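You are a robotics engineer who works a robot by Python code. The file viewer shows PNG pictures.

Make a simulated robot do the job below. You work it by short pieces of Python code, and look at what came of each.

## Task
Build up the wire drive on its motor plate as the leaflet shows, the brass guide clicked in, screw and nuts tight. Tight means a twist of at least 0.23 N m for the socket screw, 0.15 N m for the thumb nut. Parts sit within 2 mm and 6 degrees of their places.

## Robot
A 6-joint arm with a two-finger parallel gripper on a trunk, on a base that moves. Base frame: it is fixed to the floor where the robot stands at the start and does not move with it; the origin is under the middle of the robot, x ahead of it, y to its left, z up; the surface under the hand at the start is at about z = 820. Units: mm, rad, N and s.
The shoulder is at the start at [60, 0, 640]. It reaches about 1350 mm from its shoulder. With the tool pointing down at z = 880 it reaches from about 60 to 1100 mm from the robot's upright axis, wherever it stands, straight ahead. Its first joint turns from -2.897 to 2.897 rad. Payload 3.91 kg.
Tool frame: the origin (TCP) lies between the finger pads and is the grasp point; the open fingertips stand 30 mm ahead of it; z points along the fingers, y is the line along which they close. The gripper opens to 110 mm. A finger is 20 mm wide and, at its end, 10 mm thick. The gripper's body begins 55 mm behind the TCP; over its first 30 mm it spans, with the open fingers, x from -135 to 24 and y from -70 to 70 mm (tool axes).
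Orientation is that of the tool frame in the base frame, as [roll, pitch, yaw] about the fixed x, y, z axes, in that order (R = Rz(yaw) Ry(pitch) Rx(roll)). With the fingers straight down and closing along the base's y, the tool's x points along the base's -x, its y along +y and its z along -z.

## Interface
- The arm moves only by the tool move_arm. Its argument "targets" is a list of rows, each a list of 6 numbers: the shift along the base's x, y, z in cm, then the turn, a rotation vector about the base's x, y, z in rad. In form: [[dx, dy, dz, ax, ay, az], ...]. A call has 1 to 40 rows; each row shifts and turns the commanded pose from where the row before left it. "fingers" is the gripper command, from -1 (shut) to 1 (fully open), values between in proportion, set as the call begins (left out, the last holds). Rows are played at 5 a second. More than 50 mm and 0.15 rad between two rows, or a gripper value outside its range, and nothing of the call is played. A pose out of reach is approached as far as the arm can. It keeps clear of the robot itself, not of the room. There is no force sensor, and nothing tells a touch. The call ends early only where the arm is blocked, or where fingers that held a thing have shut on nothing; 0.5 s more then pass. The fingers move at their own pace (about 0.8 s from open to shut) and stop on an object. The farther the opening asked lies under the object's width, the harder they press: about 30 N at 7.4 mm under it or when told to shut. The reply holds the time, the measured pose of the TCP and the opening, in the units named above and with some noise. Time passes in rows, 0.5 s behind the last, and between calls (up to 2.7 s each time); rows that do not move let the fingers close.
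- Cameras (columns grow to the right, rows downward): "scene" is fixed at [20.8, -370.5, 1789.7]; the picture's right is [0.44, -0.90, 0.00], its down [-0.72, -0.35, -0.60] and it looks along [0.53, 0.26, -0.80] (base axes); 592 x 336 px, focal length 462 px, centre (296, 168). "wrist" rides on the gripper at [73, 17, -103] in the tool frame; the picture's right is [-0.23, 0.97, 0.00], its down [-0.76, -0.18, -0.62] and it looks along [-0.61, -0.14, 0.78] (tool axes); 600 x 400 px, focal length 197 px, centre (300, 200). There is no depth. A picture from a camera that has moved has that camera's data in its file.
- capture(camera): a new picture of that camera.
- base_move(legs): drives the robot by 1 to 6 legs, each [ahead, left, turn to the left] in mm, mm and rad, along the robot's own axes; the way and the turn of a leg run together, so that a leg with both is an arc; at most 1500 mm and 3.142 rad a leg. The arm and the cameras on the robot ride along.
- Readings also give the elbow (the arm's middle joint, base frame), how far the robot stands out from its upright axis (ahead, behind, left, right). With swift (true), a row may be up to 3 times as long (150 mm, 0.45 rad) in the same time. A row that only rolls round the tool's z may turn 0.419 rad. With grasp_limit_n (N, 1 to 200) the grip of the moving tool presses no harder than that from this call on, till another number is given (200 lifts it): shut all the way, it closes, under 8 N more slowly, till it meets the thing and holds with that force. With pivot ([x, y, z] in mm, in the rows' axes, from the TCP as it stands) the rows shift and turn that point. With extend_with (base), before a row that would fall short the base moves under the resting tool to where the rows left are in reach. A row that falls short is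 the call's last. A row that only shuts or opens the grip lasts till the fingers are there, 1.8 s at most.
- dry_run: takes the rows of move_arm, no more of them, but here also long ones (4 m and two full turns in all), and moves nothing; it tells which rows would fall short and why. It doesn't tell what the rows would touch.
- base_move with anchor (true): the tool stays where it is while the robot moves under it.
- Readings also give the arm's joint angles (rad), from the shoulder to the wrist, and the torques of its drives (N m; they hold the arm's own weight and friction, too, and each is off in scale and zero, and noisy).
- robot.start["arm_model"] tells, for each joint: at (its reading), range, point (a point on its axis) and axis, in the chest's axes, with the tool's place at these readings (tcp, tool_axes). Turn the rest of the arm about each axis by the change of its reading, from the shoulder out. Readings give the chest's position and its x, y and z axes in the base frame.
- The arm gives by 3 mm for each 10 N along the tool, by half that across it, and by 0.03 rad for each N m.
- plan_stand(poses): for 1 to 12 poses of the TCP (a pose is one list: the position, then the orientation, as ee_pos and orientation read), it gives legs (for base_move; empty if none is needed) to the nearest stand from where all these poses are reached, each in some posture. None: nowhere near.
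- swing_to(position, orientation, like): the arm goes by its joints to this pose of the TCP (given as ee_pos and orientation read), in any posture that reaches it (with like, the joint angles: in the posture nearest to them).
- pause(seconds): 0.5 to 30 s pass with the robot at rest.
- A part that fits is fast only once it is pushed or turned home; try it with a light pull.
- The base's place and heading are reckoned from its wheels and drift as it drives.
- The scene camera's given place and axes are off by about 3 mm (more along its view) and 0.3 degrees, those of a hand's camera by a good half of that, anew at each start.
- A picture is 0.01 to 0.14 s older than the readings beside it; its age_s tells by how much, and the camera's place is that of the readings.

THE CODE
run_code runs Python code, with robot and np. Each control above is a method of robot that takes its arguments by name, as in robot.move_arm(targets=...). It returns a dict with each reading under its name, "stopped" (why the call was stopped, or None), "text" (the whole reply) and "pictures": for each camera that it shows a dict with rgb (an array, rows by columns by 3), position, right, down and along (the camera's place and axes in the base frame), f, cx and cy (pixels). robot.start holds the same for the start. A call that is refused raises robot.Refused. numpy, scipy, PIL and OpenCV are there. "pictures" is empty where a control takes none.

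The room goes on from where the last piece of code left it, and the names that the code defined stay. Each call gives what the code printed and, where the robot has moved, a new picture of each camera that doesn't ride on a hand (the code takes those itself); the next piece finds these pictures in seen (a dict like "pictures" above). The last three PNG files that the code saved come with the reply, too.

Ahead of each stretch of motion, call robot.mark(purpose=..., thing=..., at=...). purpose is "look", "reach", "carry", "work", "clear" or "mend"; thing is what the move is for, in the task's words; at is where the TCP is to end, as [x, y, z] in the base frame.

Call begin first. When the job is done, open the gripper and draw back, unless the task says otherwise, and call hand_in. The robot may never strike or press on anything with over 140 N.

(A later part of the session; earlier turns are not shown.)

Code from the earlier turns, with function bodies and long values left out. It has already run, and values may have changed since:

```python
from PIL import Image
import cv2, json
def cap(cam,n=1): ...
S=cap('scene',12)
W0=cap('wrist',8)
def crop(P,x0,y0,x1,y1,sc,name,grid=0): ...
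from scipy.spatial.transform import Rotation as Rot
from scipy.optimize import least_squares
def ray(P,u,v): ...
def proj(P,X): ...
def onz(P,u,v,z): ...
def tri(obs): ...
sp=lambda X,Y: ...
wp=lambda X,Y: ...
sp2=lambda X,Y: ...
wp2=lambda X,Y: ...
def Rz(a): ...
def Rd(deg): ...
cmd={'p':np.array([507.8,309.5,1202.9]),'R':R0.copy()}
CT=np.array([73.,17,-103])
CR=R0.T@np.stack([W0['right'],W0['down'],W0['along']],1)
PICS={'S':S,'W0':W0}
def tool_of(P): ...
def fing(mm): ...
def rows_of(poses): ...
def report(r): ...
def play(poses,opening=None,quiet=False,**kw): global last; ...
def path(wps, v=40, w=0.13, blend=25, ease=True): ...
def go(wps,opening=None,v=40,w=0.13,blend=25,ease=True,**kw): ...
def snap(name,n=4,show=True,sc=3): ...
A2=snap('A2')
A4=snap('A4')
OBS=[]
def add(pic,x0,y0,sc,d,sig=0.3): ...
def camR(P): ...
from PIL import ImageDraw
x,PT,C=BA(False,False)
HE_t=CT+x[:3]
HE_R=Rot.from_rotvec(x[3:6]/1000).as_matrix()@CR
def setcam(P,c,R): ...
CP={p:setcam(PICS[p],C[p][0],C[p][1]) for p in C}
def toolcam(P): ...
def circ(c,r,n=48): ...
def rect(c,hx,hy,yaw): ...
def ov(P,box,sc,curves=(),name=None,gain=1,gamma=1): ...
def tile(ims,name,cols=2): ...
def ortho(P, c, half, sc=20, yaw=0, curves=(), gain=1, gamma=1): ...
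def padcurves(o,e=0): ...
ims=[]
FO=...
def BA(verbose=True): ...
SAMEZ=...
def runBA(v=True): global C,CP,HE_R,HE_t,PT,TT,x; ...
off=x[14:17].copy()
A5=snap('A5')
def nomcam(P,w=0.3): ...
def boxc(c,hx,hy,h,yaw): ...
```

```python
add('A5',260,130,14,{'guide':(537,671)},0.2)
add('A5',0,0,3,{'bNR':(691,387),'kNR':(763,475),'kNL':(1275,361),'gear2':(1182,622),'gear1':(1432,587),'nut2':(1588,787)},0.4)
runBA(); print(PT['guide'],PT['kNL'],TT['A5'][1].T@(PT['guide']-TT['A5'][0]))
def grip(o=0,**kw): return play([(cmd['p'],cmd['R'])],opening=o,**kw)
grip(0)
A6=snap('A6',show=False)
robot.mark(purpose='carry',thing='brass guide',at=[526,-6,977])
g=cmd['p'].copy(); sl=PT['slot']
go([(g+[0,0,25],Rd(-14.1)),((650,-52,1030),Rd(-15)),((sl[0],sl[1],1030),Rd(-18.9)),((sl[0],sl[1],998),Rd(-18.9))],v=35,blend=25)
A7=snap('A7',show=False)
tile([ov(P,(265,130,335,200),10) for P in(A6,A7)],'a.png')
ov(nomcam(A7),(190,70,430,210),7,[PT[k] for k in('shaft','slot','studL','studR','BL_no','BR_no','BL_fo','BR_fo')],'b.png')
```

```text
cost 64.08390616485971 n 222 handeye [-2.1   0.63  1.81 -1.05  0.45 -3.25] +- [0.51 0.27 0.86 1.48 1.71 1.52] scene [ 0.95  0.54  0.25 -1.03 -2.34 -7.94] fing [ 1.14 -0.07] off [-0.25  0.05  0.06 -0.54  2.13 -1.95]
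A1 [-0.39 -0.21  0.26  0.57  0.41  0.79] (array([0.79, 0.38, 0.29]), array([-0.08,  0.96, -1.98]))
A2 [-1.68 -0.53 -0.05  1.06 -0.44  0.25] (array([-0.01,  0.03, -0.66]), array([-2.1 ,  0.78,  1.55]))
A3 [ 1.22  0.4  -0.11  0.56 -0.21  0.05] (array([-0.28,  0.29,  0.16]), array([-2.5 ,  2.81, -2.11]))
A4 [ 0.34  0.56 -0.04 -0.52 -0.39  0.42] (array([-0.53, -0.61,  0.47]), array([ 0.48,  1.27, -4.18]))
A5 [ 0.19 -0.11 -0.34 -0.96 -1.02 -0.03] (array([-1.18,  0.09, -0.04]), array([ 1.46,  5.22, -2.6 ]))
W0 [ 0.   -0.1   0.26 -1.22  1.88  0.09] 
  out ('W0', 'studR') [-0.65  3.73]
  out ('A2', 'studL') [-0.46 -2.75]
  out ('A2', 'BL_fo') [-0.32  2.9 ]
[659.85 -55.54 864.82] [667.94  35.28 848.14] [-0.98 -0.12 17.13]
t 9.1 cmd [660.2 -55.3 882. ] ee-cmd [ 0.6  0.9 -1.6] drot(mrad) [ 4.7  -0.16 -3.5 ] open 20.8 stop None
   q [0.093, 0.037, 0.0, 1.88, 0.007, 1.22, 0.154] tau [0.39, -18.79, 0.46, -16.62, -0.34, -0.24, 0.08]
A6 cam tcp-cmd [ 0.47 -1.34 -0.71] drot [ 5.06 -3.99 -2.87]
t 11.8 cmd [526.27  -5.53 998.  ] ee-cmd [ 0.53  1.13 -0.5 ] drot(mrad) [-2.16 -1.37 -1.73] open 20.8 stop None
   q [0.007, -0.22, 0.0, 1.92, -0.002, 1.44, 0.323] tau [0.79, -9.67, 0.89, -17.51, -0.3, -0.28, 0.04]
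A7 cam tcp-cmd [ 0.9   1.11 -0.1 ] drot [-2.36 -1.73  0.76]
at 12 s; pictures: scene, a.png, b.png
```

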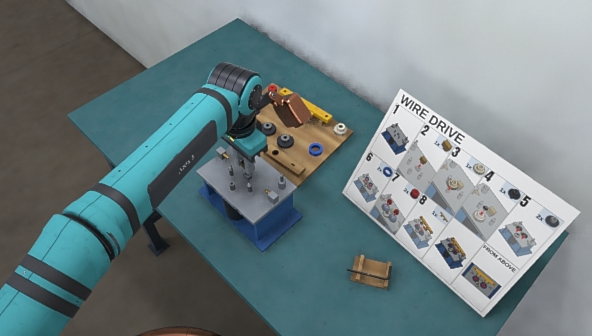

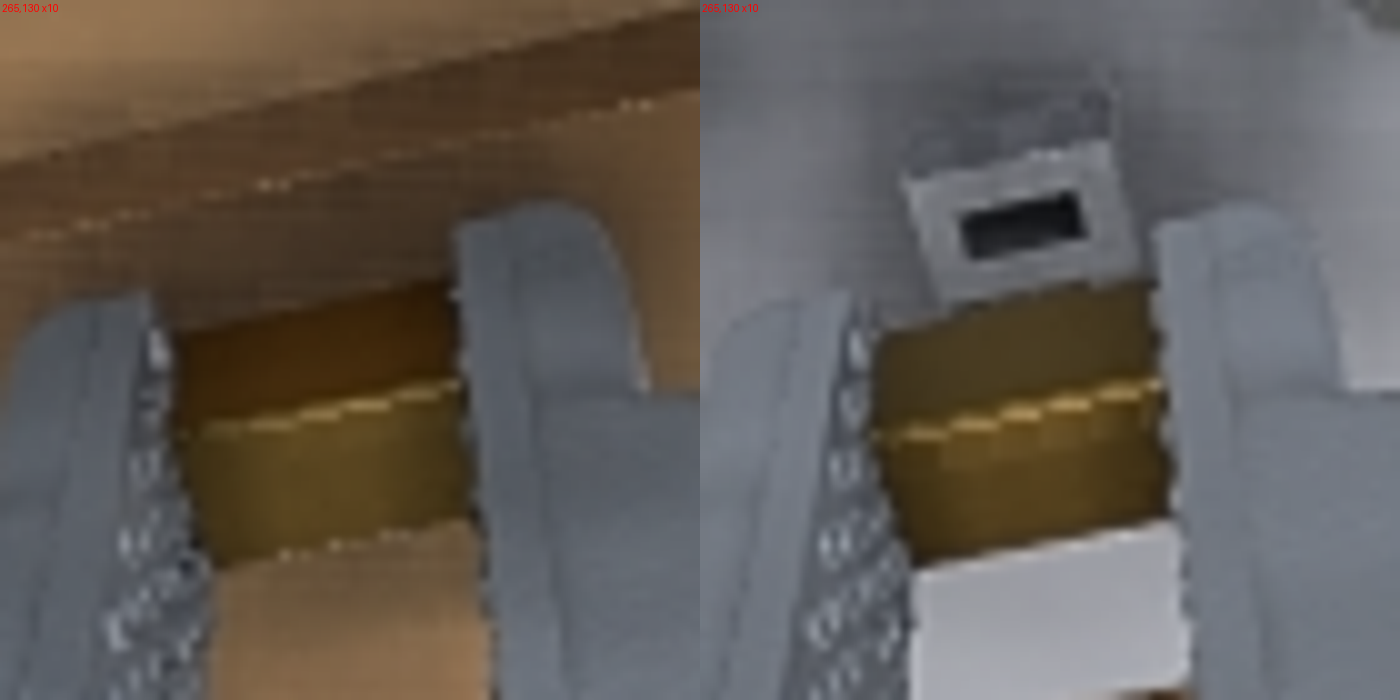

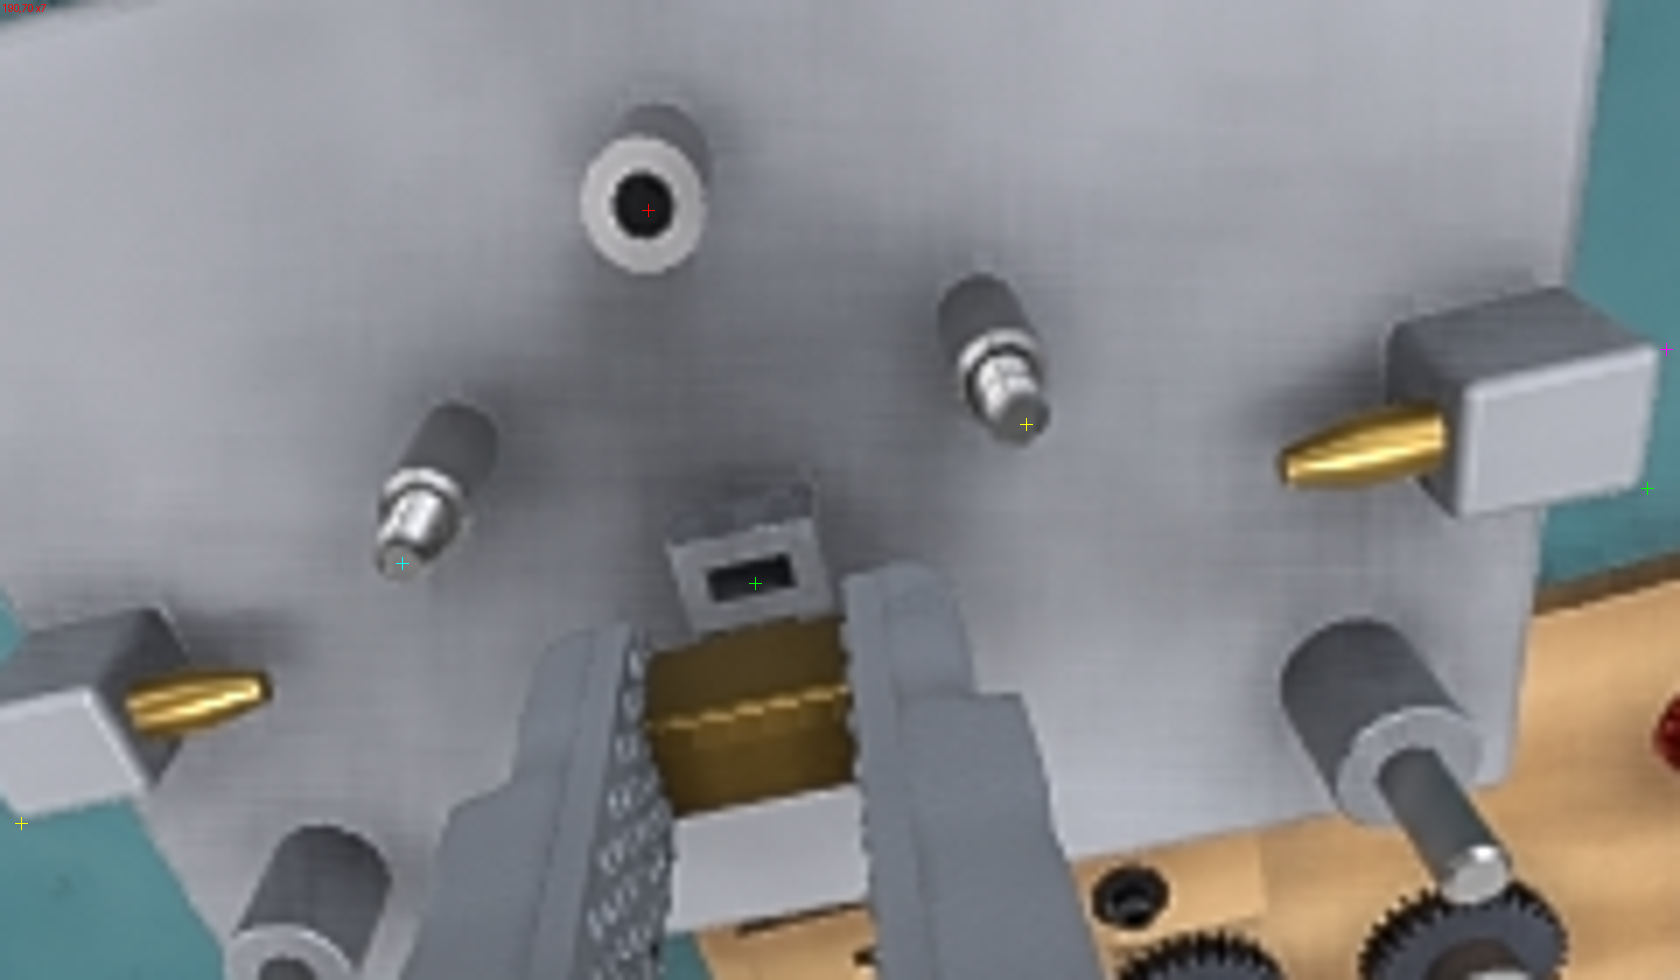

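```python
OBS[:]=[o for o in OBS if (o[0],o[1]) not in[('W0','studR'),('A2','studL'),('A2','BL_fo')]]
add('A7',190,70,7,{'shaft':(644,205),'studL':(1024,420),'studR':(399,562),'postL':(1476,876)},0.25)
add('A7',190,70,7,{'BL_no':(1659,345),'BL_fo':(1643,484),'BL_fi':(1457,518),'BR_fo':(22,817)},0.4)
add('A7',265,130,10,{'slot':(1023-700,226)},0.2)
runBA(); print(PT['slot'],PT['shaft'])
def intool(pic,X): return TT[pic][1].T@(np.array(X)-TT[pic][0])
print('slot in tool',intool('A7',PT['slot']),'guide',intool('A5',PT['guide']))
gt=intool('A5',PT['guide'])
tile([ortho(toolcam(P),np.array([gt[0],gt[1],gt[2]]),16,20,0,[rect(gt,6,11,0)]) for P in(A5,A7)],'a.png')
```

```text
cost 60.3341861587407 n 234 handeye [-2.09  0.61  1.81 -1.16  0.38 -3.23] +- [0.51 0.27 0.85 1.45 1.7  1.5 ] scene [ 0.74  0.41  0.12 -0.96 -2.57 -7.88] fing [ 1.14 -0.07] off [-0.02  0.21  0.05 -0.88  1.55 -1.44]
A1 [-0.38 -0.13  0.18  0.64  0.24  0.87] (array([0.8 , 0.45, 0.21]), array([-0.01,  0.79, -1.9 ]))
A2 [-1.59 -0.46 -0.08  0.93 -0.15  0.56] (array([ 0.08,  0.11, -0.69]), array([-2.23,  1.06,  1.86]))
A3 [ 1.29  0.42 -0.26  0.72 -0.32  0.1 ] (array([-0.21,  0.31,  0.01]), array([-2.34,  2.7 , -2.05]))
A4 [ 0.42  0.64 -0.11 -0.69 -0.56  0.51] (array([-0.46, -0.53,  0.39]), array([ 0.3 ,  1.09, -4.09]))
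A5 [ 0.28 -0.04 -0.42 -1.13 -1.15  0.07] (array([-1.09,  0.17, -0.12]), array([ 1.29,  5.09, -2.5 ]))
A7 [-0.17 -0.41  0.5   0.14  0.67 -0.42] (array([0.73, 0.7 , 0.41]), array([-2.22, -1.06,  0.34]))
W0 [-0.05 -0.01  0.19 -0.92  1.45 -0.18] 
[526.34  -5.51 943.03] [484.39   8.87 952.38]
slot in tool [ 0.5  -0.76 55.37] guide [-1.03 -0.14 17.23]
at 12 s; pictures: a.png
```

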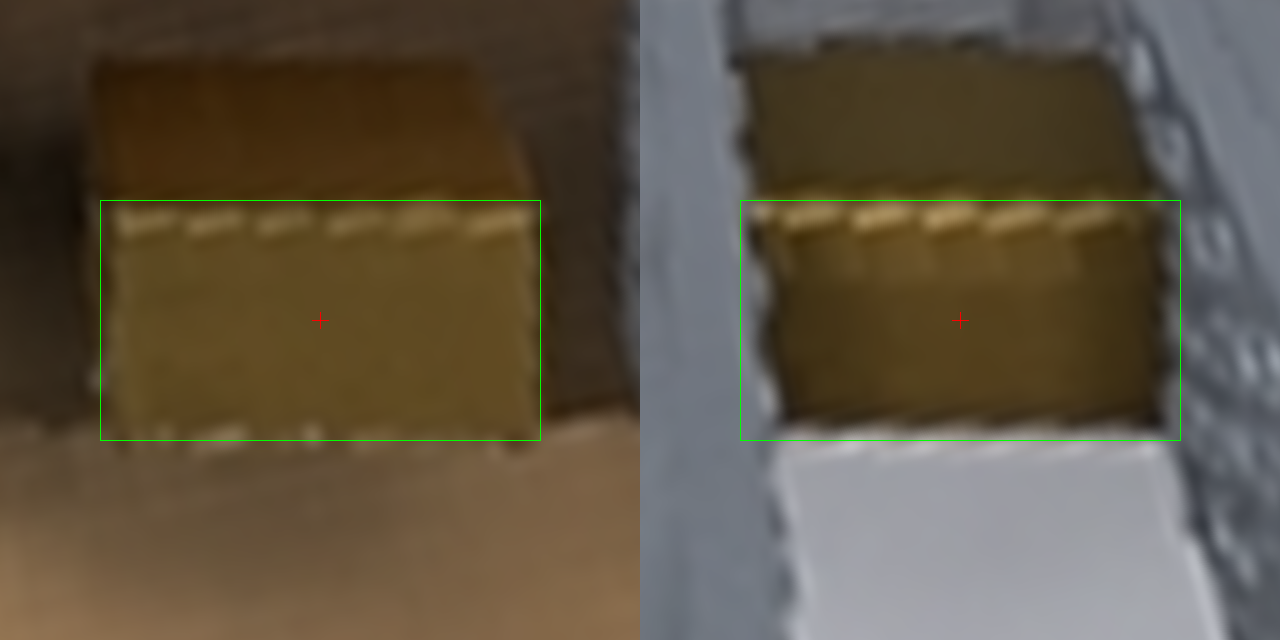

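```python
def opatch(P,c,half,sc=8):
    n=int(2*half*sc); g=(np.arange(n)+0.5)/sc-half; A,B=np.meshgrid(g,g)
    X=np.array(c)+np.stack([A,B,0*A],-1); uv=(proj(P,X)-0.5).astype(np.float32)
    if uv.min()<0 or uv[...,0].max()>599 or uv[...,1].max()>399: return None
    return cv2.remap(P['rgb'].astype(np.float32),uv[...,0],uv[...,1],cv2.INTER_CUBIC)
def match(Pn,Pr,c,half,sr=3,sc=8):
    t=opatch(Pr,c,half,sc); im=opatch(Pn,c,half+sr,sc)
    if t is None or im is None: return None,0
    m=cv2.matchTemplate(im,t,cv2.TM_CCOEFF_NORMED); j,i=np.unravel_index(m.argmax(),m.shape)
    if not(0<i<m.shape[1]-1 and 0<j<m.shape[0]-1): return None,0
    di=0.5*(m[j,i-1]-m[j,i+1])/(m[j,i-1]-2*m[j,i]+m[j,i+1]); dj=0.5*(m[j-1,i]-m[j+1,i])/(m[j-1,i]-2*m[j,i]+m[j+1,i])
    return np.array(c)+[(i+di)/sc-sr,(j+dj)/sc-sr,0],m.max()
def pnp(name,obs,verbose=True,zsig=0.6):
    P=PICS[name]; pm,Rm=tool_of(P); pc,Rc=P['cmd']
    def pose(e): return pc+e[:3],Rot.from_rotvec(e[3:]/1000).as_matrix()@Rc
    em=np.r_[pm-pc,Rot.from_matrix(Rm@Rc.T).as_rotvec()*1000]
    def f(e):
        p,R=pose(e); Q=setcam(P,p+R@HE_t,R@HE_R)
        return np.r_[np.concatenate([(proj(Q,X)-uv)/s for X,uv,s in obs]),e/[1.5,1.5,zsig,4,4,4],(e-em)/[1,1,1,2,2,2]]
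    r=least_squares(f,np.zeros(6),loss='soft_l1',f_scale=2); p,R=pose(r.x); TT[name]=(p,R); CP[name]=setcam(P,p+R@HE_t,R@HE_R)
    if verbose: print(name,'seen-cmd',r.x,'res',np.round(r.fun[:2*len(obs)],1))
    return r.x
def track(name,ref,feats,zsig=0.6,thr=0.85):
    Pn=nomcam(PICS[name])
    for it in range(2):
        obs=[];sc=[]
        for k in feats:
            c,h=FE[k]; X,s=match(Pn,CP[ref],c,h); sc.append(f'{k}:{s:.2f}')
            if s>thr: obs.append((c,proj(Pn,X),0.2))
        e=pnp(name,obs,it==1,zsig); Pn=CP[name]
    print('  ',' '.join(sc)); return e
PY=-18.92; Rp=Rz(np.radians(PY)); PO=np.r_[(PT['studL']+PT['studR'])[:2]/2,0]
def pl(a,b,z): return PO+Rp@np.array([a,b,z])
def topl(X): return Rp.T@(np.array(X)-PO)
for k in PT:
    if k[0] in'pBs': print(k,topl(PT[k]))
FE={'shaft':(PT['shaft'],6),'studL':(PT['studL']-[0,0,3],4),'studR':(PT['studR']-[0,0,3],4),'BL':(pl(20.5,88,955),11),'BR':(pl(20.5,-88,955),11),'postL':(PT['postL'],4.5),'postR':(PT['postR'],4.5),'slot':(PT['slot'],7),
'nozL':(pl(20.5,66,948),8),'nozR':(pl(20.5,-66,948),8),'pNL':(pl(-50,99,930),8),'pNR':(pl(-50,-99,930),8)}
d=TT['A7'][1]@np.array([1.25,-0.66,0]); d[2]=-9.4
go([(cmd['p']+d,cmd['R'])],v=8)
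A8=snap('A8',show=False); track('A8','A7',['shaft','studL','studR','BL','BR','nozL','nozR','pNL','pNR'])
print('slot in tool',intool('A8',PT['slot']))
ov(CP['A8'],(265,130,335,200),12,[rect(PT['slot'],2.4,5.4,PY)],'a.png')
```

```text
BL_fi [ 25.91  78.63 954.72]
BL_fo [ 25.88  97.32 955.27]
BL_no [ 10.98  96.84 955.23]
BR_fi [ 25.91 -78.59 954.71]
BR_fo [ 26.08 -96.77 955.27]
BR_no [ 11.33 -96.88 955.23]
pFL [ 81.23  98.85 931.86]
pFR [ 83.14 -99.91 928.78]
pNL [-50.65  99.36 929.47]
pNR [-50.45 -96.52 933.85]
postL [ 57.82  74.92 976.71]
postR [ 57.76 -75.   976.71]
shaft [-23.81   0.09 952.38]
slot [ 20.54   0.09 943.03]
studL [ -0.06  32.11 965.96]
studR [  0.06 -32.11 965.95]
t 12.6 cmd [524.87  -5.75 988.6 ] ee-cmd [ 0.73  2.05 -1.2 ] drot(mrad) [-1.51  0.52 -1.73] open 20.8 stop None
   q [0.009, -0.222, 0.0, 1.939, -0.002, 1.422, 0.321] tau [0.56, -8.65, 0.95, -17.35, -0.31, -0.27, 0.15]
A8 cam tcp-cmd [0.96 1.05 0.14] drot [-2.42 -2.19  1.26]
A8 seen-cmd [ 0.44  0.44  0.41 -2.06 -0.32  0.53] res [-0.2  0.3 -0.3  0.7  0.6 -1.3  0.4  0.2  0.6  0.4 -0.2  0.   0.2 -0.5 -1.1  0.1]
   shaft:0.99 studL:0.91 studR:0.94 BL:0.97 BR:0.99 nozL:0.97 nozR:0.99 pNL:0.00 pNR:0.99
slot in tool [-0.99  0.23 45.97]
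at 13 s; pictures: scene, a.png
```

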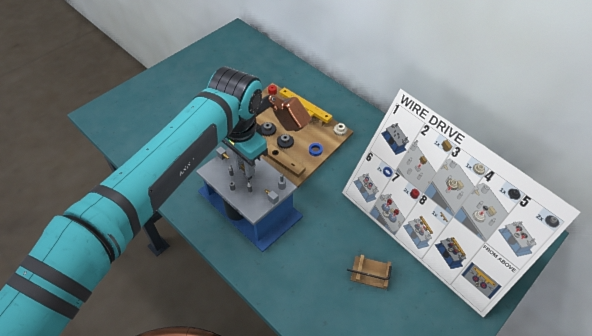

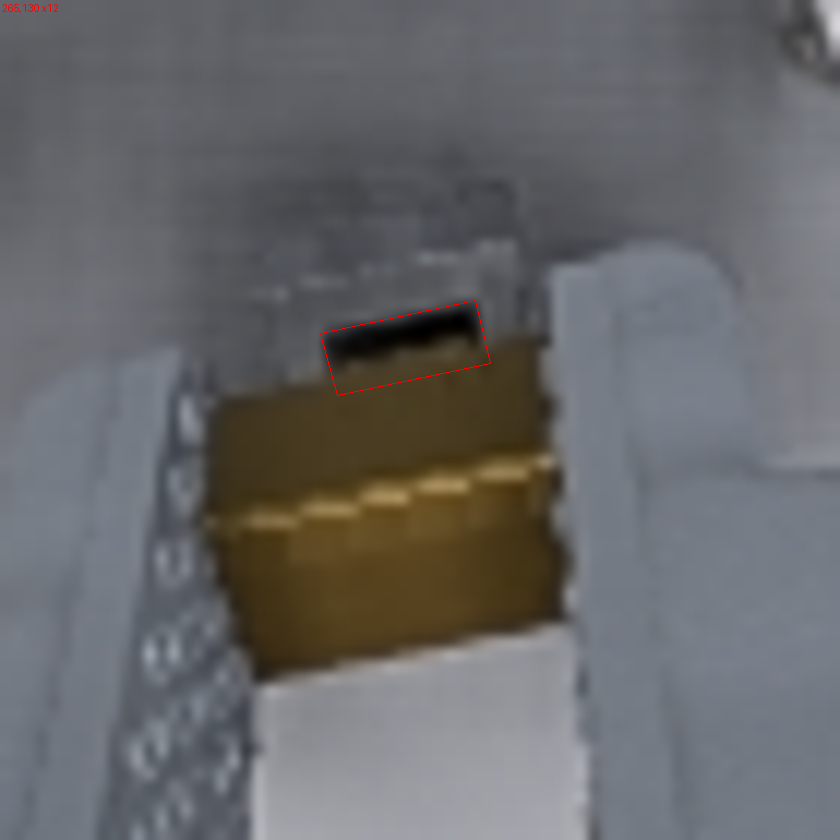

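```python
AM=robot.start['arm_model']
def fk(q):
    pts=[np.array(p,float) for p in AM['point']]+[np.array(AM['tcp'],float)]; ax=[np.array(a,float) for a in AM['axis']]
    for i in range(7):
        if np.linalg.norm(ax[i])<.5: continue
        R=Rot.from_rotvec(ax[i]*(q[i]-AM['at'][i])).as_matrix()
        for j in range(i+1,8): pts[j]=pts[i]+R@(pts[j]-pts[i])
        for j in range(i+1,7): ax[j]=R@ax[j]
    return pts,ax
def force(r,r0):
    pts,ax=fk(r['joint angles']); tip=pts[7]-[0,0,35]
    J=np.array([np.cross(ax[i],tip-pts[i])/1000 for i in range(7)]); dt=np.array(r['joint torques'])-r0['joint torques']
    w=1/np.array([.4,.6,1e6,.3,.07,.07,1e6])
    return np.linalg.lstsq(J*w[:,None],-dt*w,rcond=None)[0]
PF=['shaft','studL','studR','BL','BR','nozL','nozR','pNL','pNR']
cnt=[0]
def look(ref,feats=PF,zsig=2):
    cnt[0]+=1; n=f'L{cnt[0]}'; P=cap('wrist',4); P['cmd']=(cmd['p'].copy(),cmd['R'].copy()); P['open']=last['opening']; PICS[n]=P
    try: track(n,ref,feats,zsig)
    except Exception as e: print('track failed',e); CP[n]=nomcam(P)
    return n
free=last
robot.mark(purpose='work',thing='brass guide',at=[525,-6,977])
d=cmd['R']@np.array([-0.24,0.33,0]); p0=cmd['p']+d
play([(p0+[0,0,-0.7],cmd['R']),(p0+[0,0,-3],cmd['R']),(p0+[0,0,-6],cmd['R'])]); print('F',force(last,free))
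n=look('A8'); print(intool(n,PT['slot']))
ov(CP[n],(265,130,335,200),12,[rect(PT['slot'],2.4,5.4,PY)],'a.png')
```

```text
t 13.5 cmd [525.21  -5.52 982.6 ] ee-cmd [-0.41  1.32  0.4 ] drot(mrad) [-2.16 -1.37 -1.73] open 20.8 stop None
   q [0.009, -0.222, 0.0, 1.948, -0.002, 1.412, 0.321] tau [1.31, -8.78, 0.76, -17.75, -0.36, -0.23, 0.06]
F [ 0.14  0.36 -0.71]
L1 seen-cmd [ 0.14  0.08  0.79 -2.52 -2.22  0.75] res [ 0.   0.7 -0.6 -0.6  0.5 -0.3  0.3  0.7 -0.5 -0.1 -0.1 -0.1  0.2  0.2  0.1 -0.2]
   shaft:0.98 studL:0.96 studR:0.96 BL:0.98 BR:0.99 nozL:0.98 nozR:0.97 pNL:0.00 pNR:1.00
[-0.84  0.32 40.35]
at 13 s; pictures: scene, a.png
```

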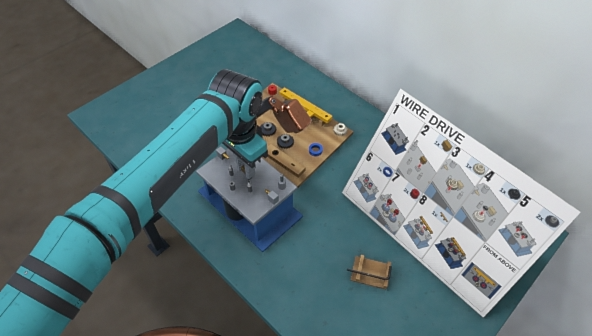

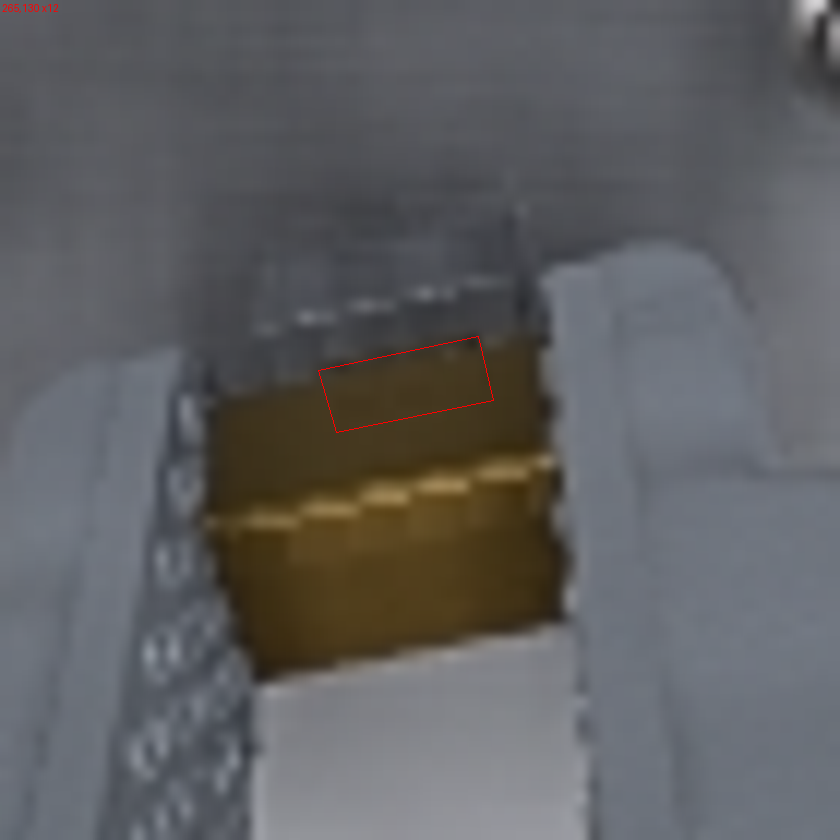

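```python
def dz(*ds,**kw):
    p=cmd['p'].copy(); r=play([(p+[0,0,d],cmd['R']) for d in ds],**kw); print('   F',force(last,free)); return r
dz(-3,-6,-8.5,-11,-13)
n=look('A8'); print(intool(n,PT['slot']))
ov(CP[n],(265,130,335,200),12,[rect(PT['slot'],6,11,PY),rect(PT['slot']+[0,0,16],6,11,PY)],'a.png')
```

```text
t 14.6 cmd [525.21  -5.52 969.6 ] ee-cmd [1.09 2.12 4.2 ] drot(mrad) [-0.09 -2.08 -1.72] open 20.8 stop None
   q [0.009, -0.22, 0.0, 1.963, -0.002, 1.395, 0.321] tau [-0.25, -5.92, 0.99, -10.96, 0.0, 0.36, 0.14]
   F [ 2.69 -1.38  9.84]
L2 seen-cmd [ 0.74 -0.22  4.91 -1.56 -4.21  0.52] res [ 0.1  0.7 -0.8 -1.8  1.  -1.5  1.5  1.1 -0.8  0.4 -1.   0.2  0.1 -0.1 -0.1  0.7]
   shaft:0.98 studL:0.92 studR:0.94 BL:0.93 BR:0.98 nozL:0.99 nozR:0.98 pNL:0.00 pNR:1.00
[-0.16  0.35 31.48]
at 15 s; pictures: scene, a.png
```

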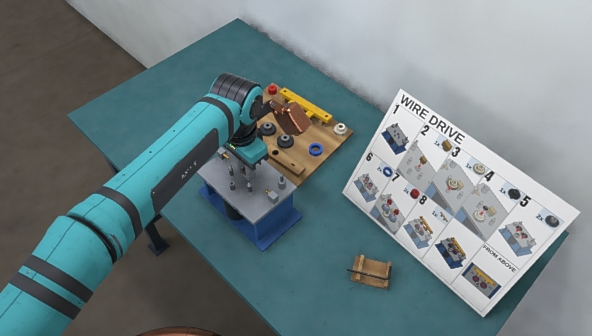

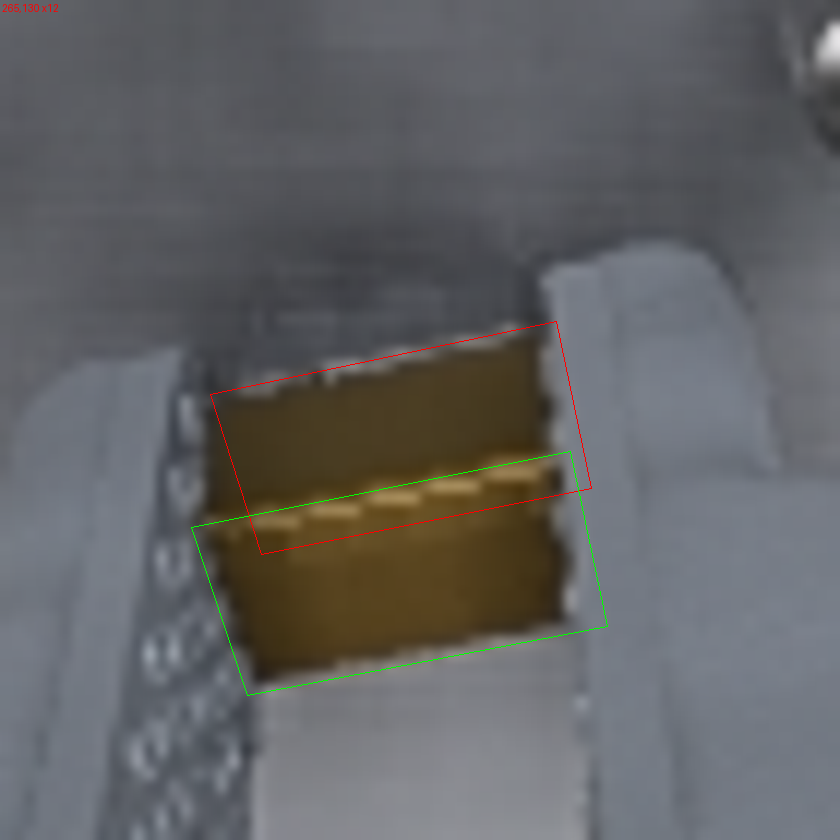

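```python
dz(-2,-4.3)
n=look('L2'); print(intool(n,PT['slot'])); i1=ov(CP[n],(265,130,335,200),10,[rect(PT['slot'],6,11,PY)])
dz(4,8,10.3)
n=look('L2'); print(intool(n,PT['slot'])); i2=ov(CP[n],(265,130,335,200),10,[rect(PT['slot'],6,11,PY)])
tile([i1,i2],'a.png')
```

```text
t 15.2 cmd [525.21  -5.52 965.3 ] ee-cmd [1.09 2.22 8.5 ] drot(mrad) [-2.51 -5.48 -0.73] open 20.8 stop None
   q [0.009, -0.22, 0.0, 1.963, -0.002, 1.391, 0.321] tau [-1.29, -3.08, 0.43, -6.0, 0.95, 0.68, 0.06]
   F [ 3.96 -5.22 17.97]
L3 seen-cmd [ 0.73 -0.21  9.13 -2.41 -5.51  0.42] res [-0.2 -0.2  0.  -0.2 -0.1  0.2  0.3  0.1 -0.1  0.1 -0.3  0.  -0.2  0.1  0.4  0.1]
   shaft:1.00 studL:0.99 studR:0.98 BL:0.99 BR:1.00 nozL:1.00 nozR:1.00 pNL:0.00 pNR:1.00
[-0.12  0.35 31.4 ]
t 16.0 cmd [525.21  -5.52 975.6 ] ee-cmd [ 1.09  2.22 -1.8 ] drot(mrad) [-4.4  -4.84 -0.73] open 20.8 stop None
   q [0.009, -0.22, 0.0, 1.963, -0.003, 1.393, 0.321] tau [0.36, -9.62, 0.37, -17.87, 0.17, 0.19, 0.21]
   F [ 1.86 -1.88 -1.77]
L4 seen-cmd [ 0.75 -0.18 -1.15 -2.95 -4.23  0.37] res [-0.1  0.  -0.3 -0.3 -0.  -0.   0.1  0.2  0.2  0.1 -0.   0.   0.1  0.1  0.1 -0. ]
   shaft:1.00 studL:0.99 studR:0.99 BL:1.00 BR:1.00 nozL:1.00 nozR:1.00 pNL:0.00 pNR:1.00
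[-0.15  0.35 31.41]
at 16 s; pictures: scene, a.png
```

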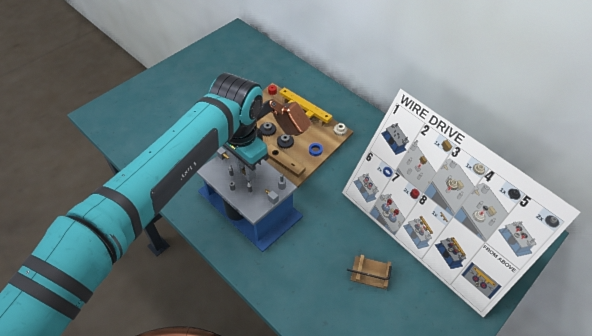

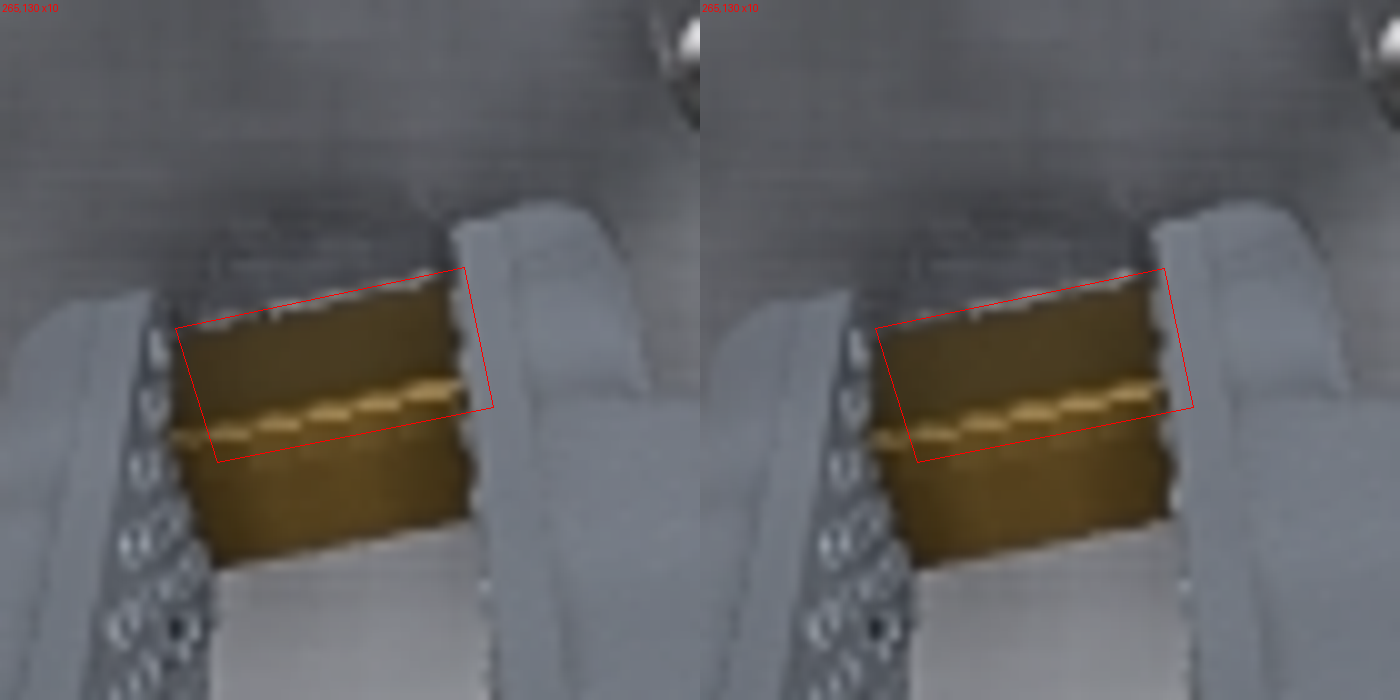

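```python
dz(1.1)
n=look('L2'); print(intool(n,PT['slot'])); i2=ov(CP[n],(265,130,335,200),10,[rect(PT['slot'],6,11,PY)])
tile([i1,i2],'a.png')
for k,a,z in [('pinion',(1207,411),853),('ring2',(1007,586),845),('yelR',(1092,328),865)]: print(k,onz(CP['S'],*sp(*a)[1:],z))
ov(CP['S'],(328,116,352,140),30,[],'b.png')
```

```text
t 16.4 cmd [525.21  -5.52 976.7 ] ee-cmd [ 1.09  2.22 -2.9 ] drot(mrad) [-4.4  -4.84 -0.73] open 20.8 stop None
   q [0.009, -0.22, 0.0, 1.963, -0.003, 1.393, 0.321] tau [0.69, -11.11, 0.77, -19.05, 0.37, 0.16, 0.01]
   F [ 1.8  -2.57 -4.06]
L5 seen-cmd [ 0.74 -0.18 -2.24 -2.93 -4.27  0.4 ] res [-0.1  0.  -0.3 -0.3 -0.1 -0.1  0.1  0.2  0.2  0.1 -0.   0.1  0.1  0.1  0.1  0. ]
   shaft:1.00 studL:0.99 studR:0.99 BL:1.00 BR:1.00 nozL:1.00 nozR:1.00 pNL:0.00 pNR:1.00
[-0.16  0.35 31.42]
pinion [ 831.58 -116.2   853.  ]
ring2 [738.25 -84.21 845.  ]
yelR [839.13 -69.66 865.  ]
at 16 s; pictures: scene, a.png, b.png
```

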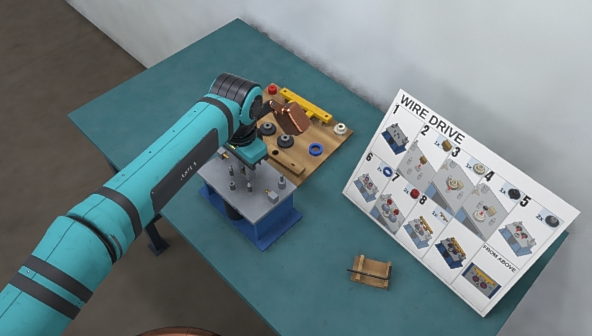

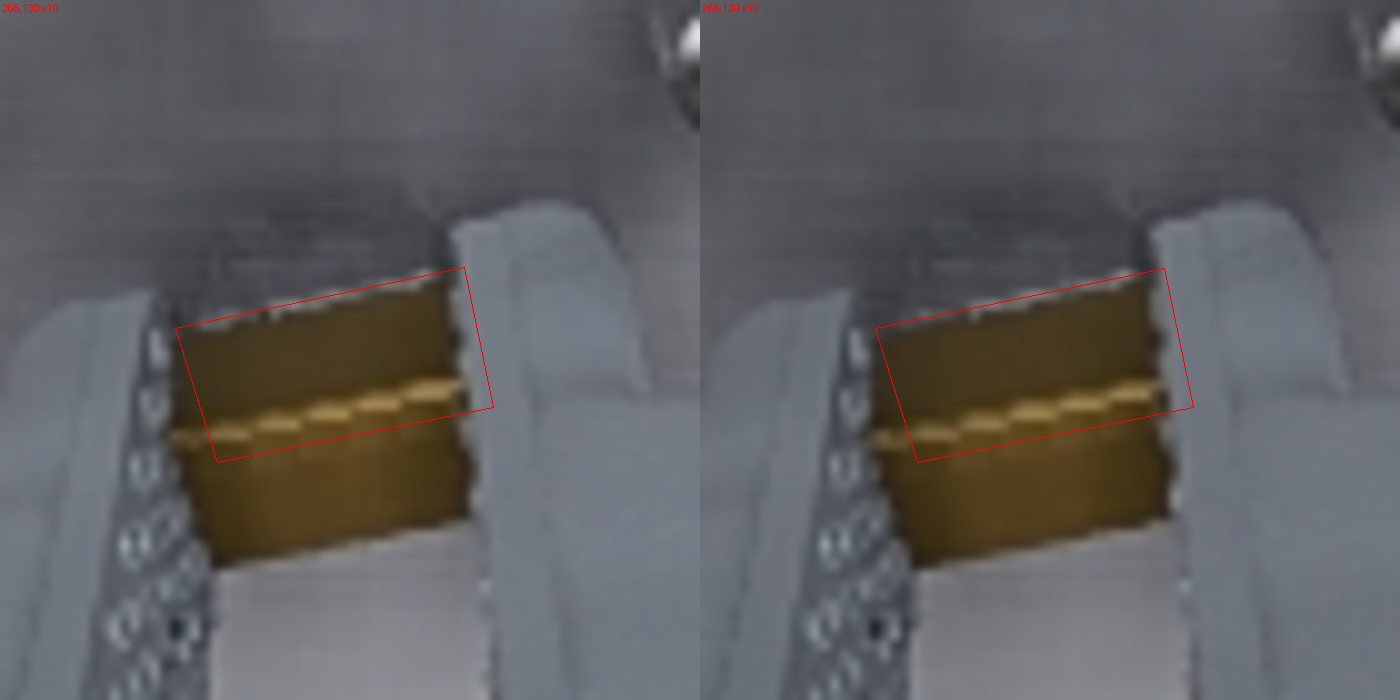

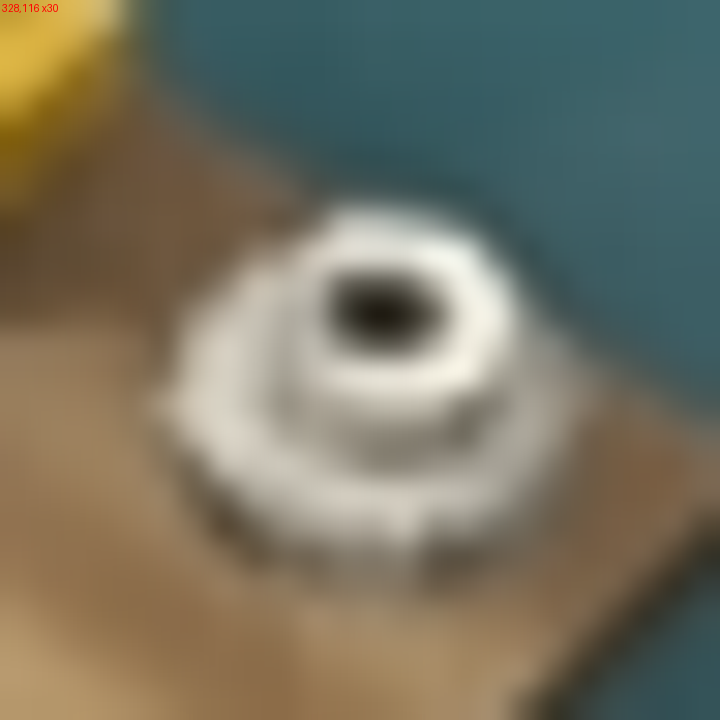

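```python
Sc=CP['S']
for a in[(715,55),(1150,335),(205,348),(1705,695),(815,1007),(1490,1007)]: print(a,onz(Sc,a[0]/3,a[1]/3,825))
print('table corner',tri([(Sc,205/3,348/3),(CP['W0'],1118/2.5,191/2.5)]))
print('far corner',tri([(Sc,715/3,55/3),(CP['A3'],1757/3,714/3),(CP['A2'],1712/3,751/3)]))
for a in[(365,143),(440,203)]: print('wall foot',onz(Sc,a[0]/3,a[1]/3,0))
for a in[(1130,447),(1499,477)]: print('wall foot',onz(CP['W0'],a[0]/2.5,a[1]/2.5,0))
print('leaf top',tri([(Sc,1201/3,266/3),(CP['W0'],235/2.5,750/2.5)]),'back',onz(CP['W0'],400/2.5,575/2.5,825),'front',onz(CP['W0'],356/2.5,465/2.5,825))
for a in[(965,480),(900,535),(850,305),(790,555)]: print(a)
```

```text
(715, 55) [1161.78  398.67  825.  ]
(1150, 335) [ 961.26 -196.68  825.  ]
(205, 348) [554.02 603.74 825.  ]
(1705, 695) [ 782.24 -720.76  825.  ]
(815, 1007) [ 262.15 -200.55  825.  ]
(1490, 1007) [ 463.31 -616.42  825.  ]
table corner (array([561.84, 623.4 , 807.04]), array([-0.92,  0.31, -0.3 ,  0.49]))
far corner (array([1158.68,  401.42,  826.66]), array([-1.2 , -0.14, -0.58, -0.02,  0.16,  0.48]))
wall foot [1579.64 1539.66    0.  ]
wall foot [1499.36 1296.22    0.  ]
wall foot [1503.65 1296.39    0.  ]
wall foot [1898.09 2496.72    0.  ]
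leaf top (array([ 789.07, -253.96, 1086.27]), array([ 0.04, -0.2 , -0.06, -0.22])) back [ 827.51 -270.86  825.  ] front [ 651.48 -198.28  825.  ]
(965, 480)
(900, 535)
(850, 305)
(790, 555)
at 16 s; pictures: none, as the robot has not moved
```

```python
robot.mark(purpose='clear',thing='brass guide',at=[525,-6,1025])
play([(cmd['p']+[0,0,-2],cmd['R'])],opening=38,quiet=True)
robot.mark(purpose='reach',thing='pinion',at=[832,-116,874])
go([((526,-6,1032),Rd(-18.9)),((640,-45,1032),Rd(-3)),((790,-101,975),Rd(20))],v=45,blend=25)
B1=snap('B1')
go([((831.6,-116.2,945),Rd(25)),((831.6,-116.2,910),Rd(25))],v=35)
B2=snap('B2')
```

```text
t 19.7 cmd [ 790. -101.  975.] ee-cmd [0.8 0.2 0.2] drot(mrad) [ 5.51  4.13 -1.48] open 38.0 stop None
   q [0.138, 0.236, 0.0, 1.459, 0.005, 1.447, -0.485] tau [1.54, -28.05, 1.02, -16.75, -0.05, -0.26, 0.16]
B1 cam tcp-cmd [-0.36  0.47  1.58] drot [ 4.29  0.86 -2.25]
t 21.2 cmd [ 831.6 -116.2  910. ] ee-cmd [-1.9  0.9 -0.3] drot(mrad) [ 1.93  2.   -3.74] open 38.0 stop None
   q [0.148, 0.319, 0.0, 1.463, 0.0, 1.36, -0.581] tau [0.76, -31.06, 0.65, -17.25, -0.06, -0.22, 0.21]
B2 cam tcp-cmd [-0.57  0.69 -0.12] drot [ 2.82  3.6  -3.3 ]
at 21 s; pictures: scene, B1.png, B2.png
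```

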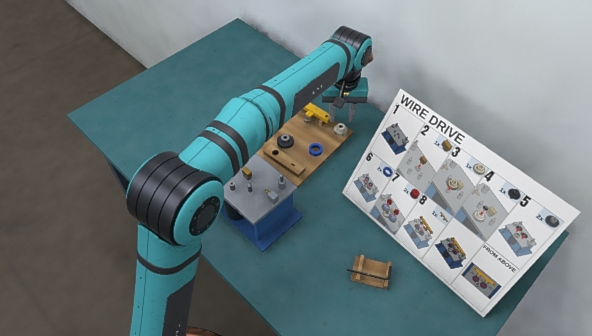

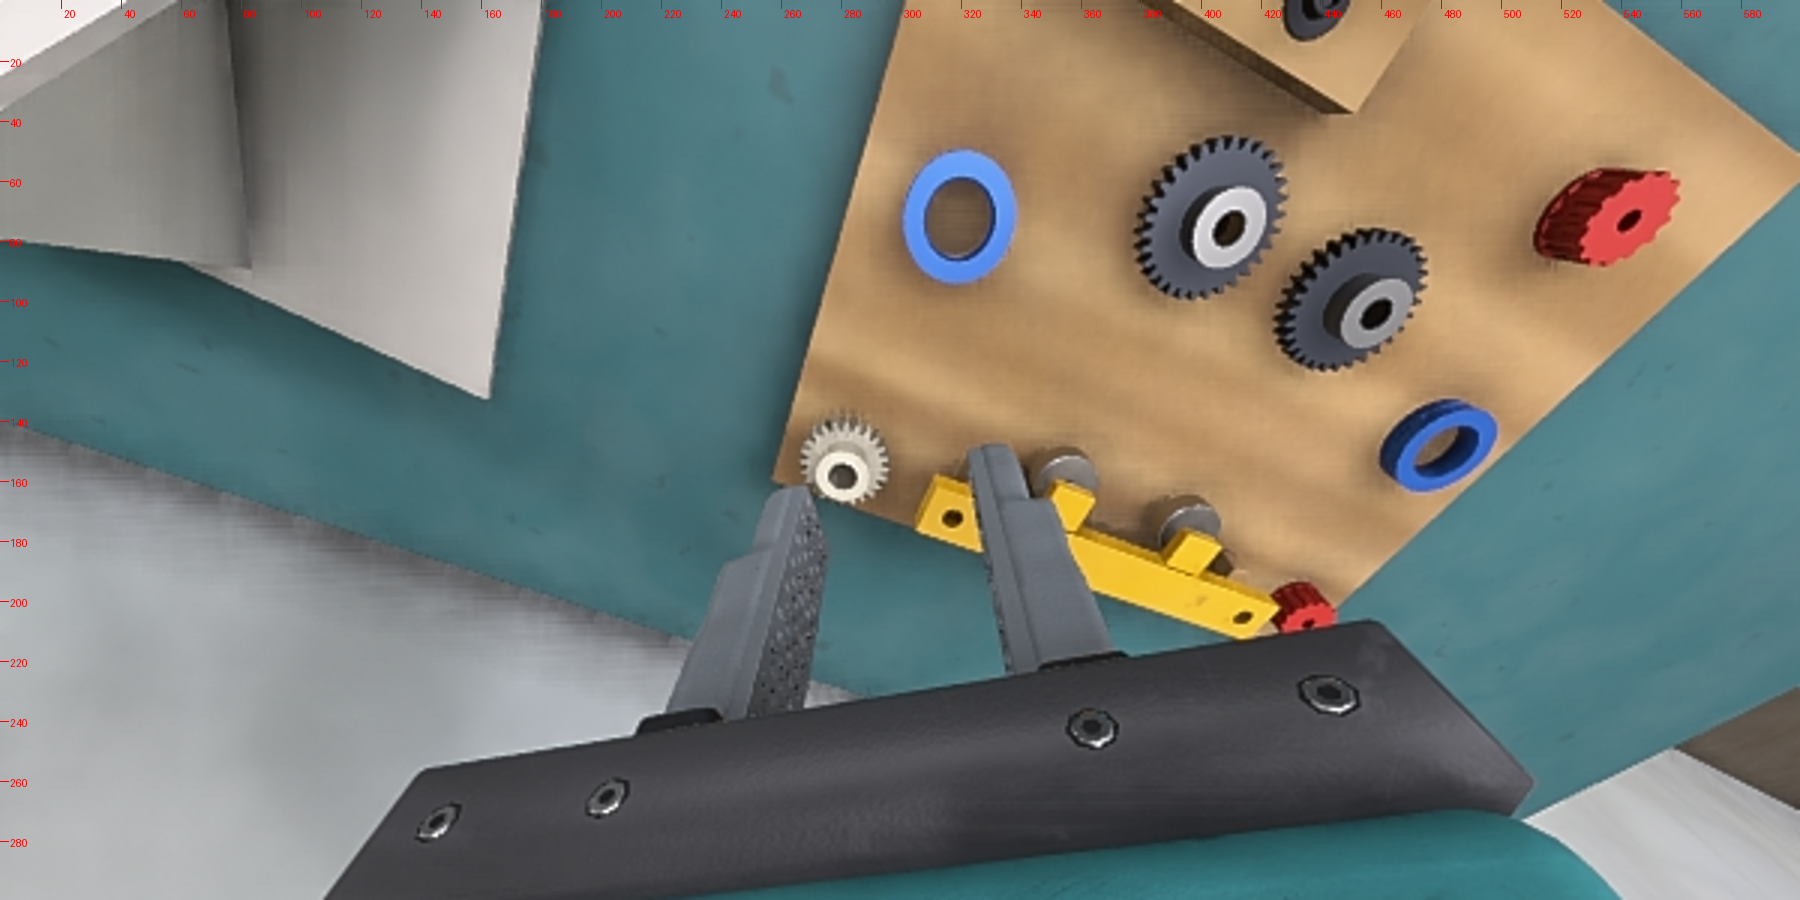

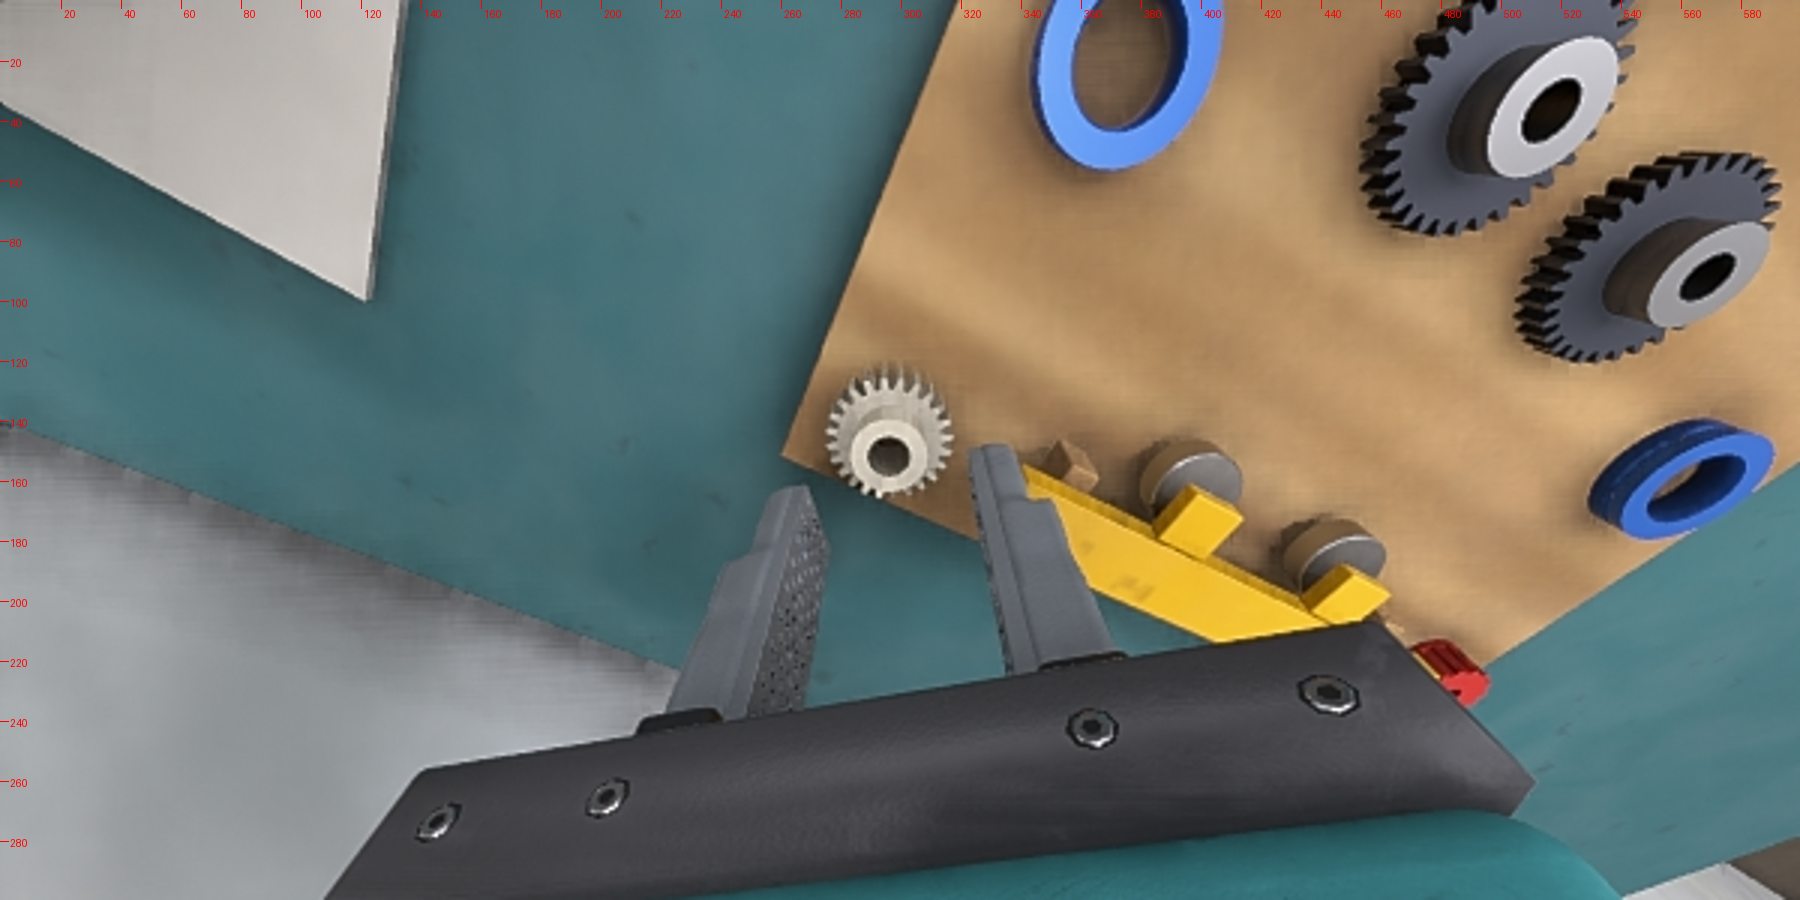

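```python
add('B1',0,0,3,{'gear2':(1229,228),'gear1':(1376,314),'nut1':(1630,221),'nut2':(1308,624),'yelL':(1243,617),'yelR':(952,518),'pinion':(842,476),'ring2':(959,217),'ring1':(1446,452),'bFR':(773,482)},0.3)
add('B2',0,0,3,{'gear2':(1551,111),'gear1':(1707,277),'pinion':(888,456),'ring1':(1696,488),'bFR':(781,456)},0.3)
add('S',190,75,8,{'pinion':(1207,411),'yelR':(1092,328),'ring2':(1007,586),'ring1':(511,267),'bFR':(1307,454)},0.35)
add('A4',0,0,3,{'ring1':(1505,498),'ring2':(930,606)},0.3); add('A5',0,0,3,{'ring1':(1677,591)},0.3)
runBA()
for k in('pinion','gear1','gear2','ring1','ring2','nut1','nut2','yelL','yelR','bFR','bNR'): print(k,PT[k])
pn=PT['pinion']; print(intool('B2',pn))
tile([ortho(CP['B2'],pn,25,14,0,[circ(pn,6.3),circ(pn,11)]),ortho(CP['B2'],pn-[0,0,13],25,14,0,[circ(pn,18)]),ortho(CP['B1'],PT['gear2']-[0,0,15],25,14,0,[circ(PT['gear2'],24.5)]),ortho(CP['B1'],PT['ring2'],25,14,0,[circ(PT['ring2'],11.4),circ(PT['ring2'],18)])],'a.png')
```

```text
cost 71.14924446424187 n 280 handeye [-2.3   0.65  2.33 -0.83 -0.17 -2.57] +- [0.46 0.26 0.77 1.36 1.53 1.3 ] scene [ 0.02  0.19  1.28 -1.29 -2.29 -8.51] fing [ 1.  -0.1] off [-0.16  0.29  0.2   0.23  1.76 -1.86]
A1 [-0.47 -0.04  0.28  1.14  0.35  0.8 ] (array([0.71, 0.55, 0.31]), array([ 0.49,  0.9 , -1.97]))
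A2 [-1.71 -0.43 -0.02  1.32 -0.06  0.44] (array([-0.05,  0.14, -0.62]), array([-1.84,  1.16,  1.74]))
A3 [ 1.22  0.36 -0.16  1.01 -0.29 -0.04] (array([-0.28,  0.25,  0.1 ]), array([-2.04,  2.73, -2.19]))
A4 [ 0.41  0.47 -0.03 -0.57 -0.3   0.29] (array([-0.47, -0.7 ,  0.47]), array([ 0.42,  1.36, -4.31]))
A5 [ 0.34 -0.24 -0.52 -1.19 -1.07 -1.05] (array([-1.04, -0.03, -0.22]), array([ 1.23,  5.17, -3.62]))
A7 [-0.27 -0.39  0.54  0.5   0.75 -0.55] (array([0.63, 0.72, 0.44]), array([-1.86, -0.98,  0.21]))
B1 [ 0.15  0.19 -0.71 -0.48  0.37  0.79] (array([-0.2 ,  0.66,  0.87]), array([ 3.81,  1.23, -1.46]))
B2 [ 0.04 -0.08  0.29 -0.98 -0.79  0.49] (array([-0.53,  0.61,  0.17]), array([ 1.84,  2.8 , -2.8 ]))
W0 [-0.01  0.15  0.23 -0.77  1.72 -0.26] 
pinion [ 830.8  -117.52  853.84]
gear1 [746.63  63.04 854.98]
gear2 [728.83   0.38 854.97]
ring1 [794.08 133.75 844.67]
ring2 [736.9  -84.99 845.31]
nut1 [711.23 130.93 850.99]
nut2 [886.36 121.48 851.01]
yelL [875.71  74.68 864.8 ]
yelR [837.54 -71.19 866.85]
bFR [ 848.89 -149.91  830.15]
bNR [615.54 -90.72 832.11]
[ 0.95 -1.8  56.33]
at 21 s; pictures: a.png
```

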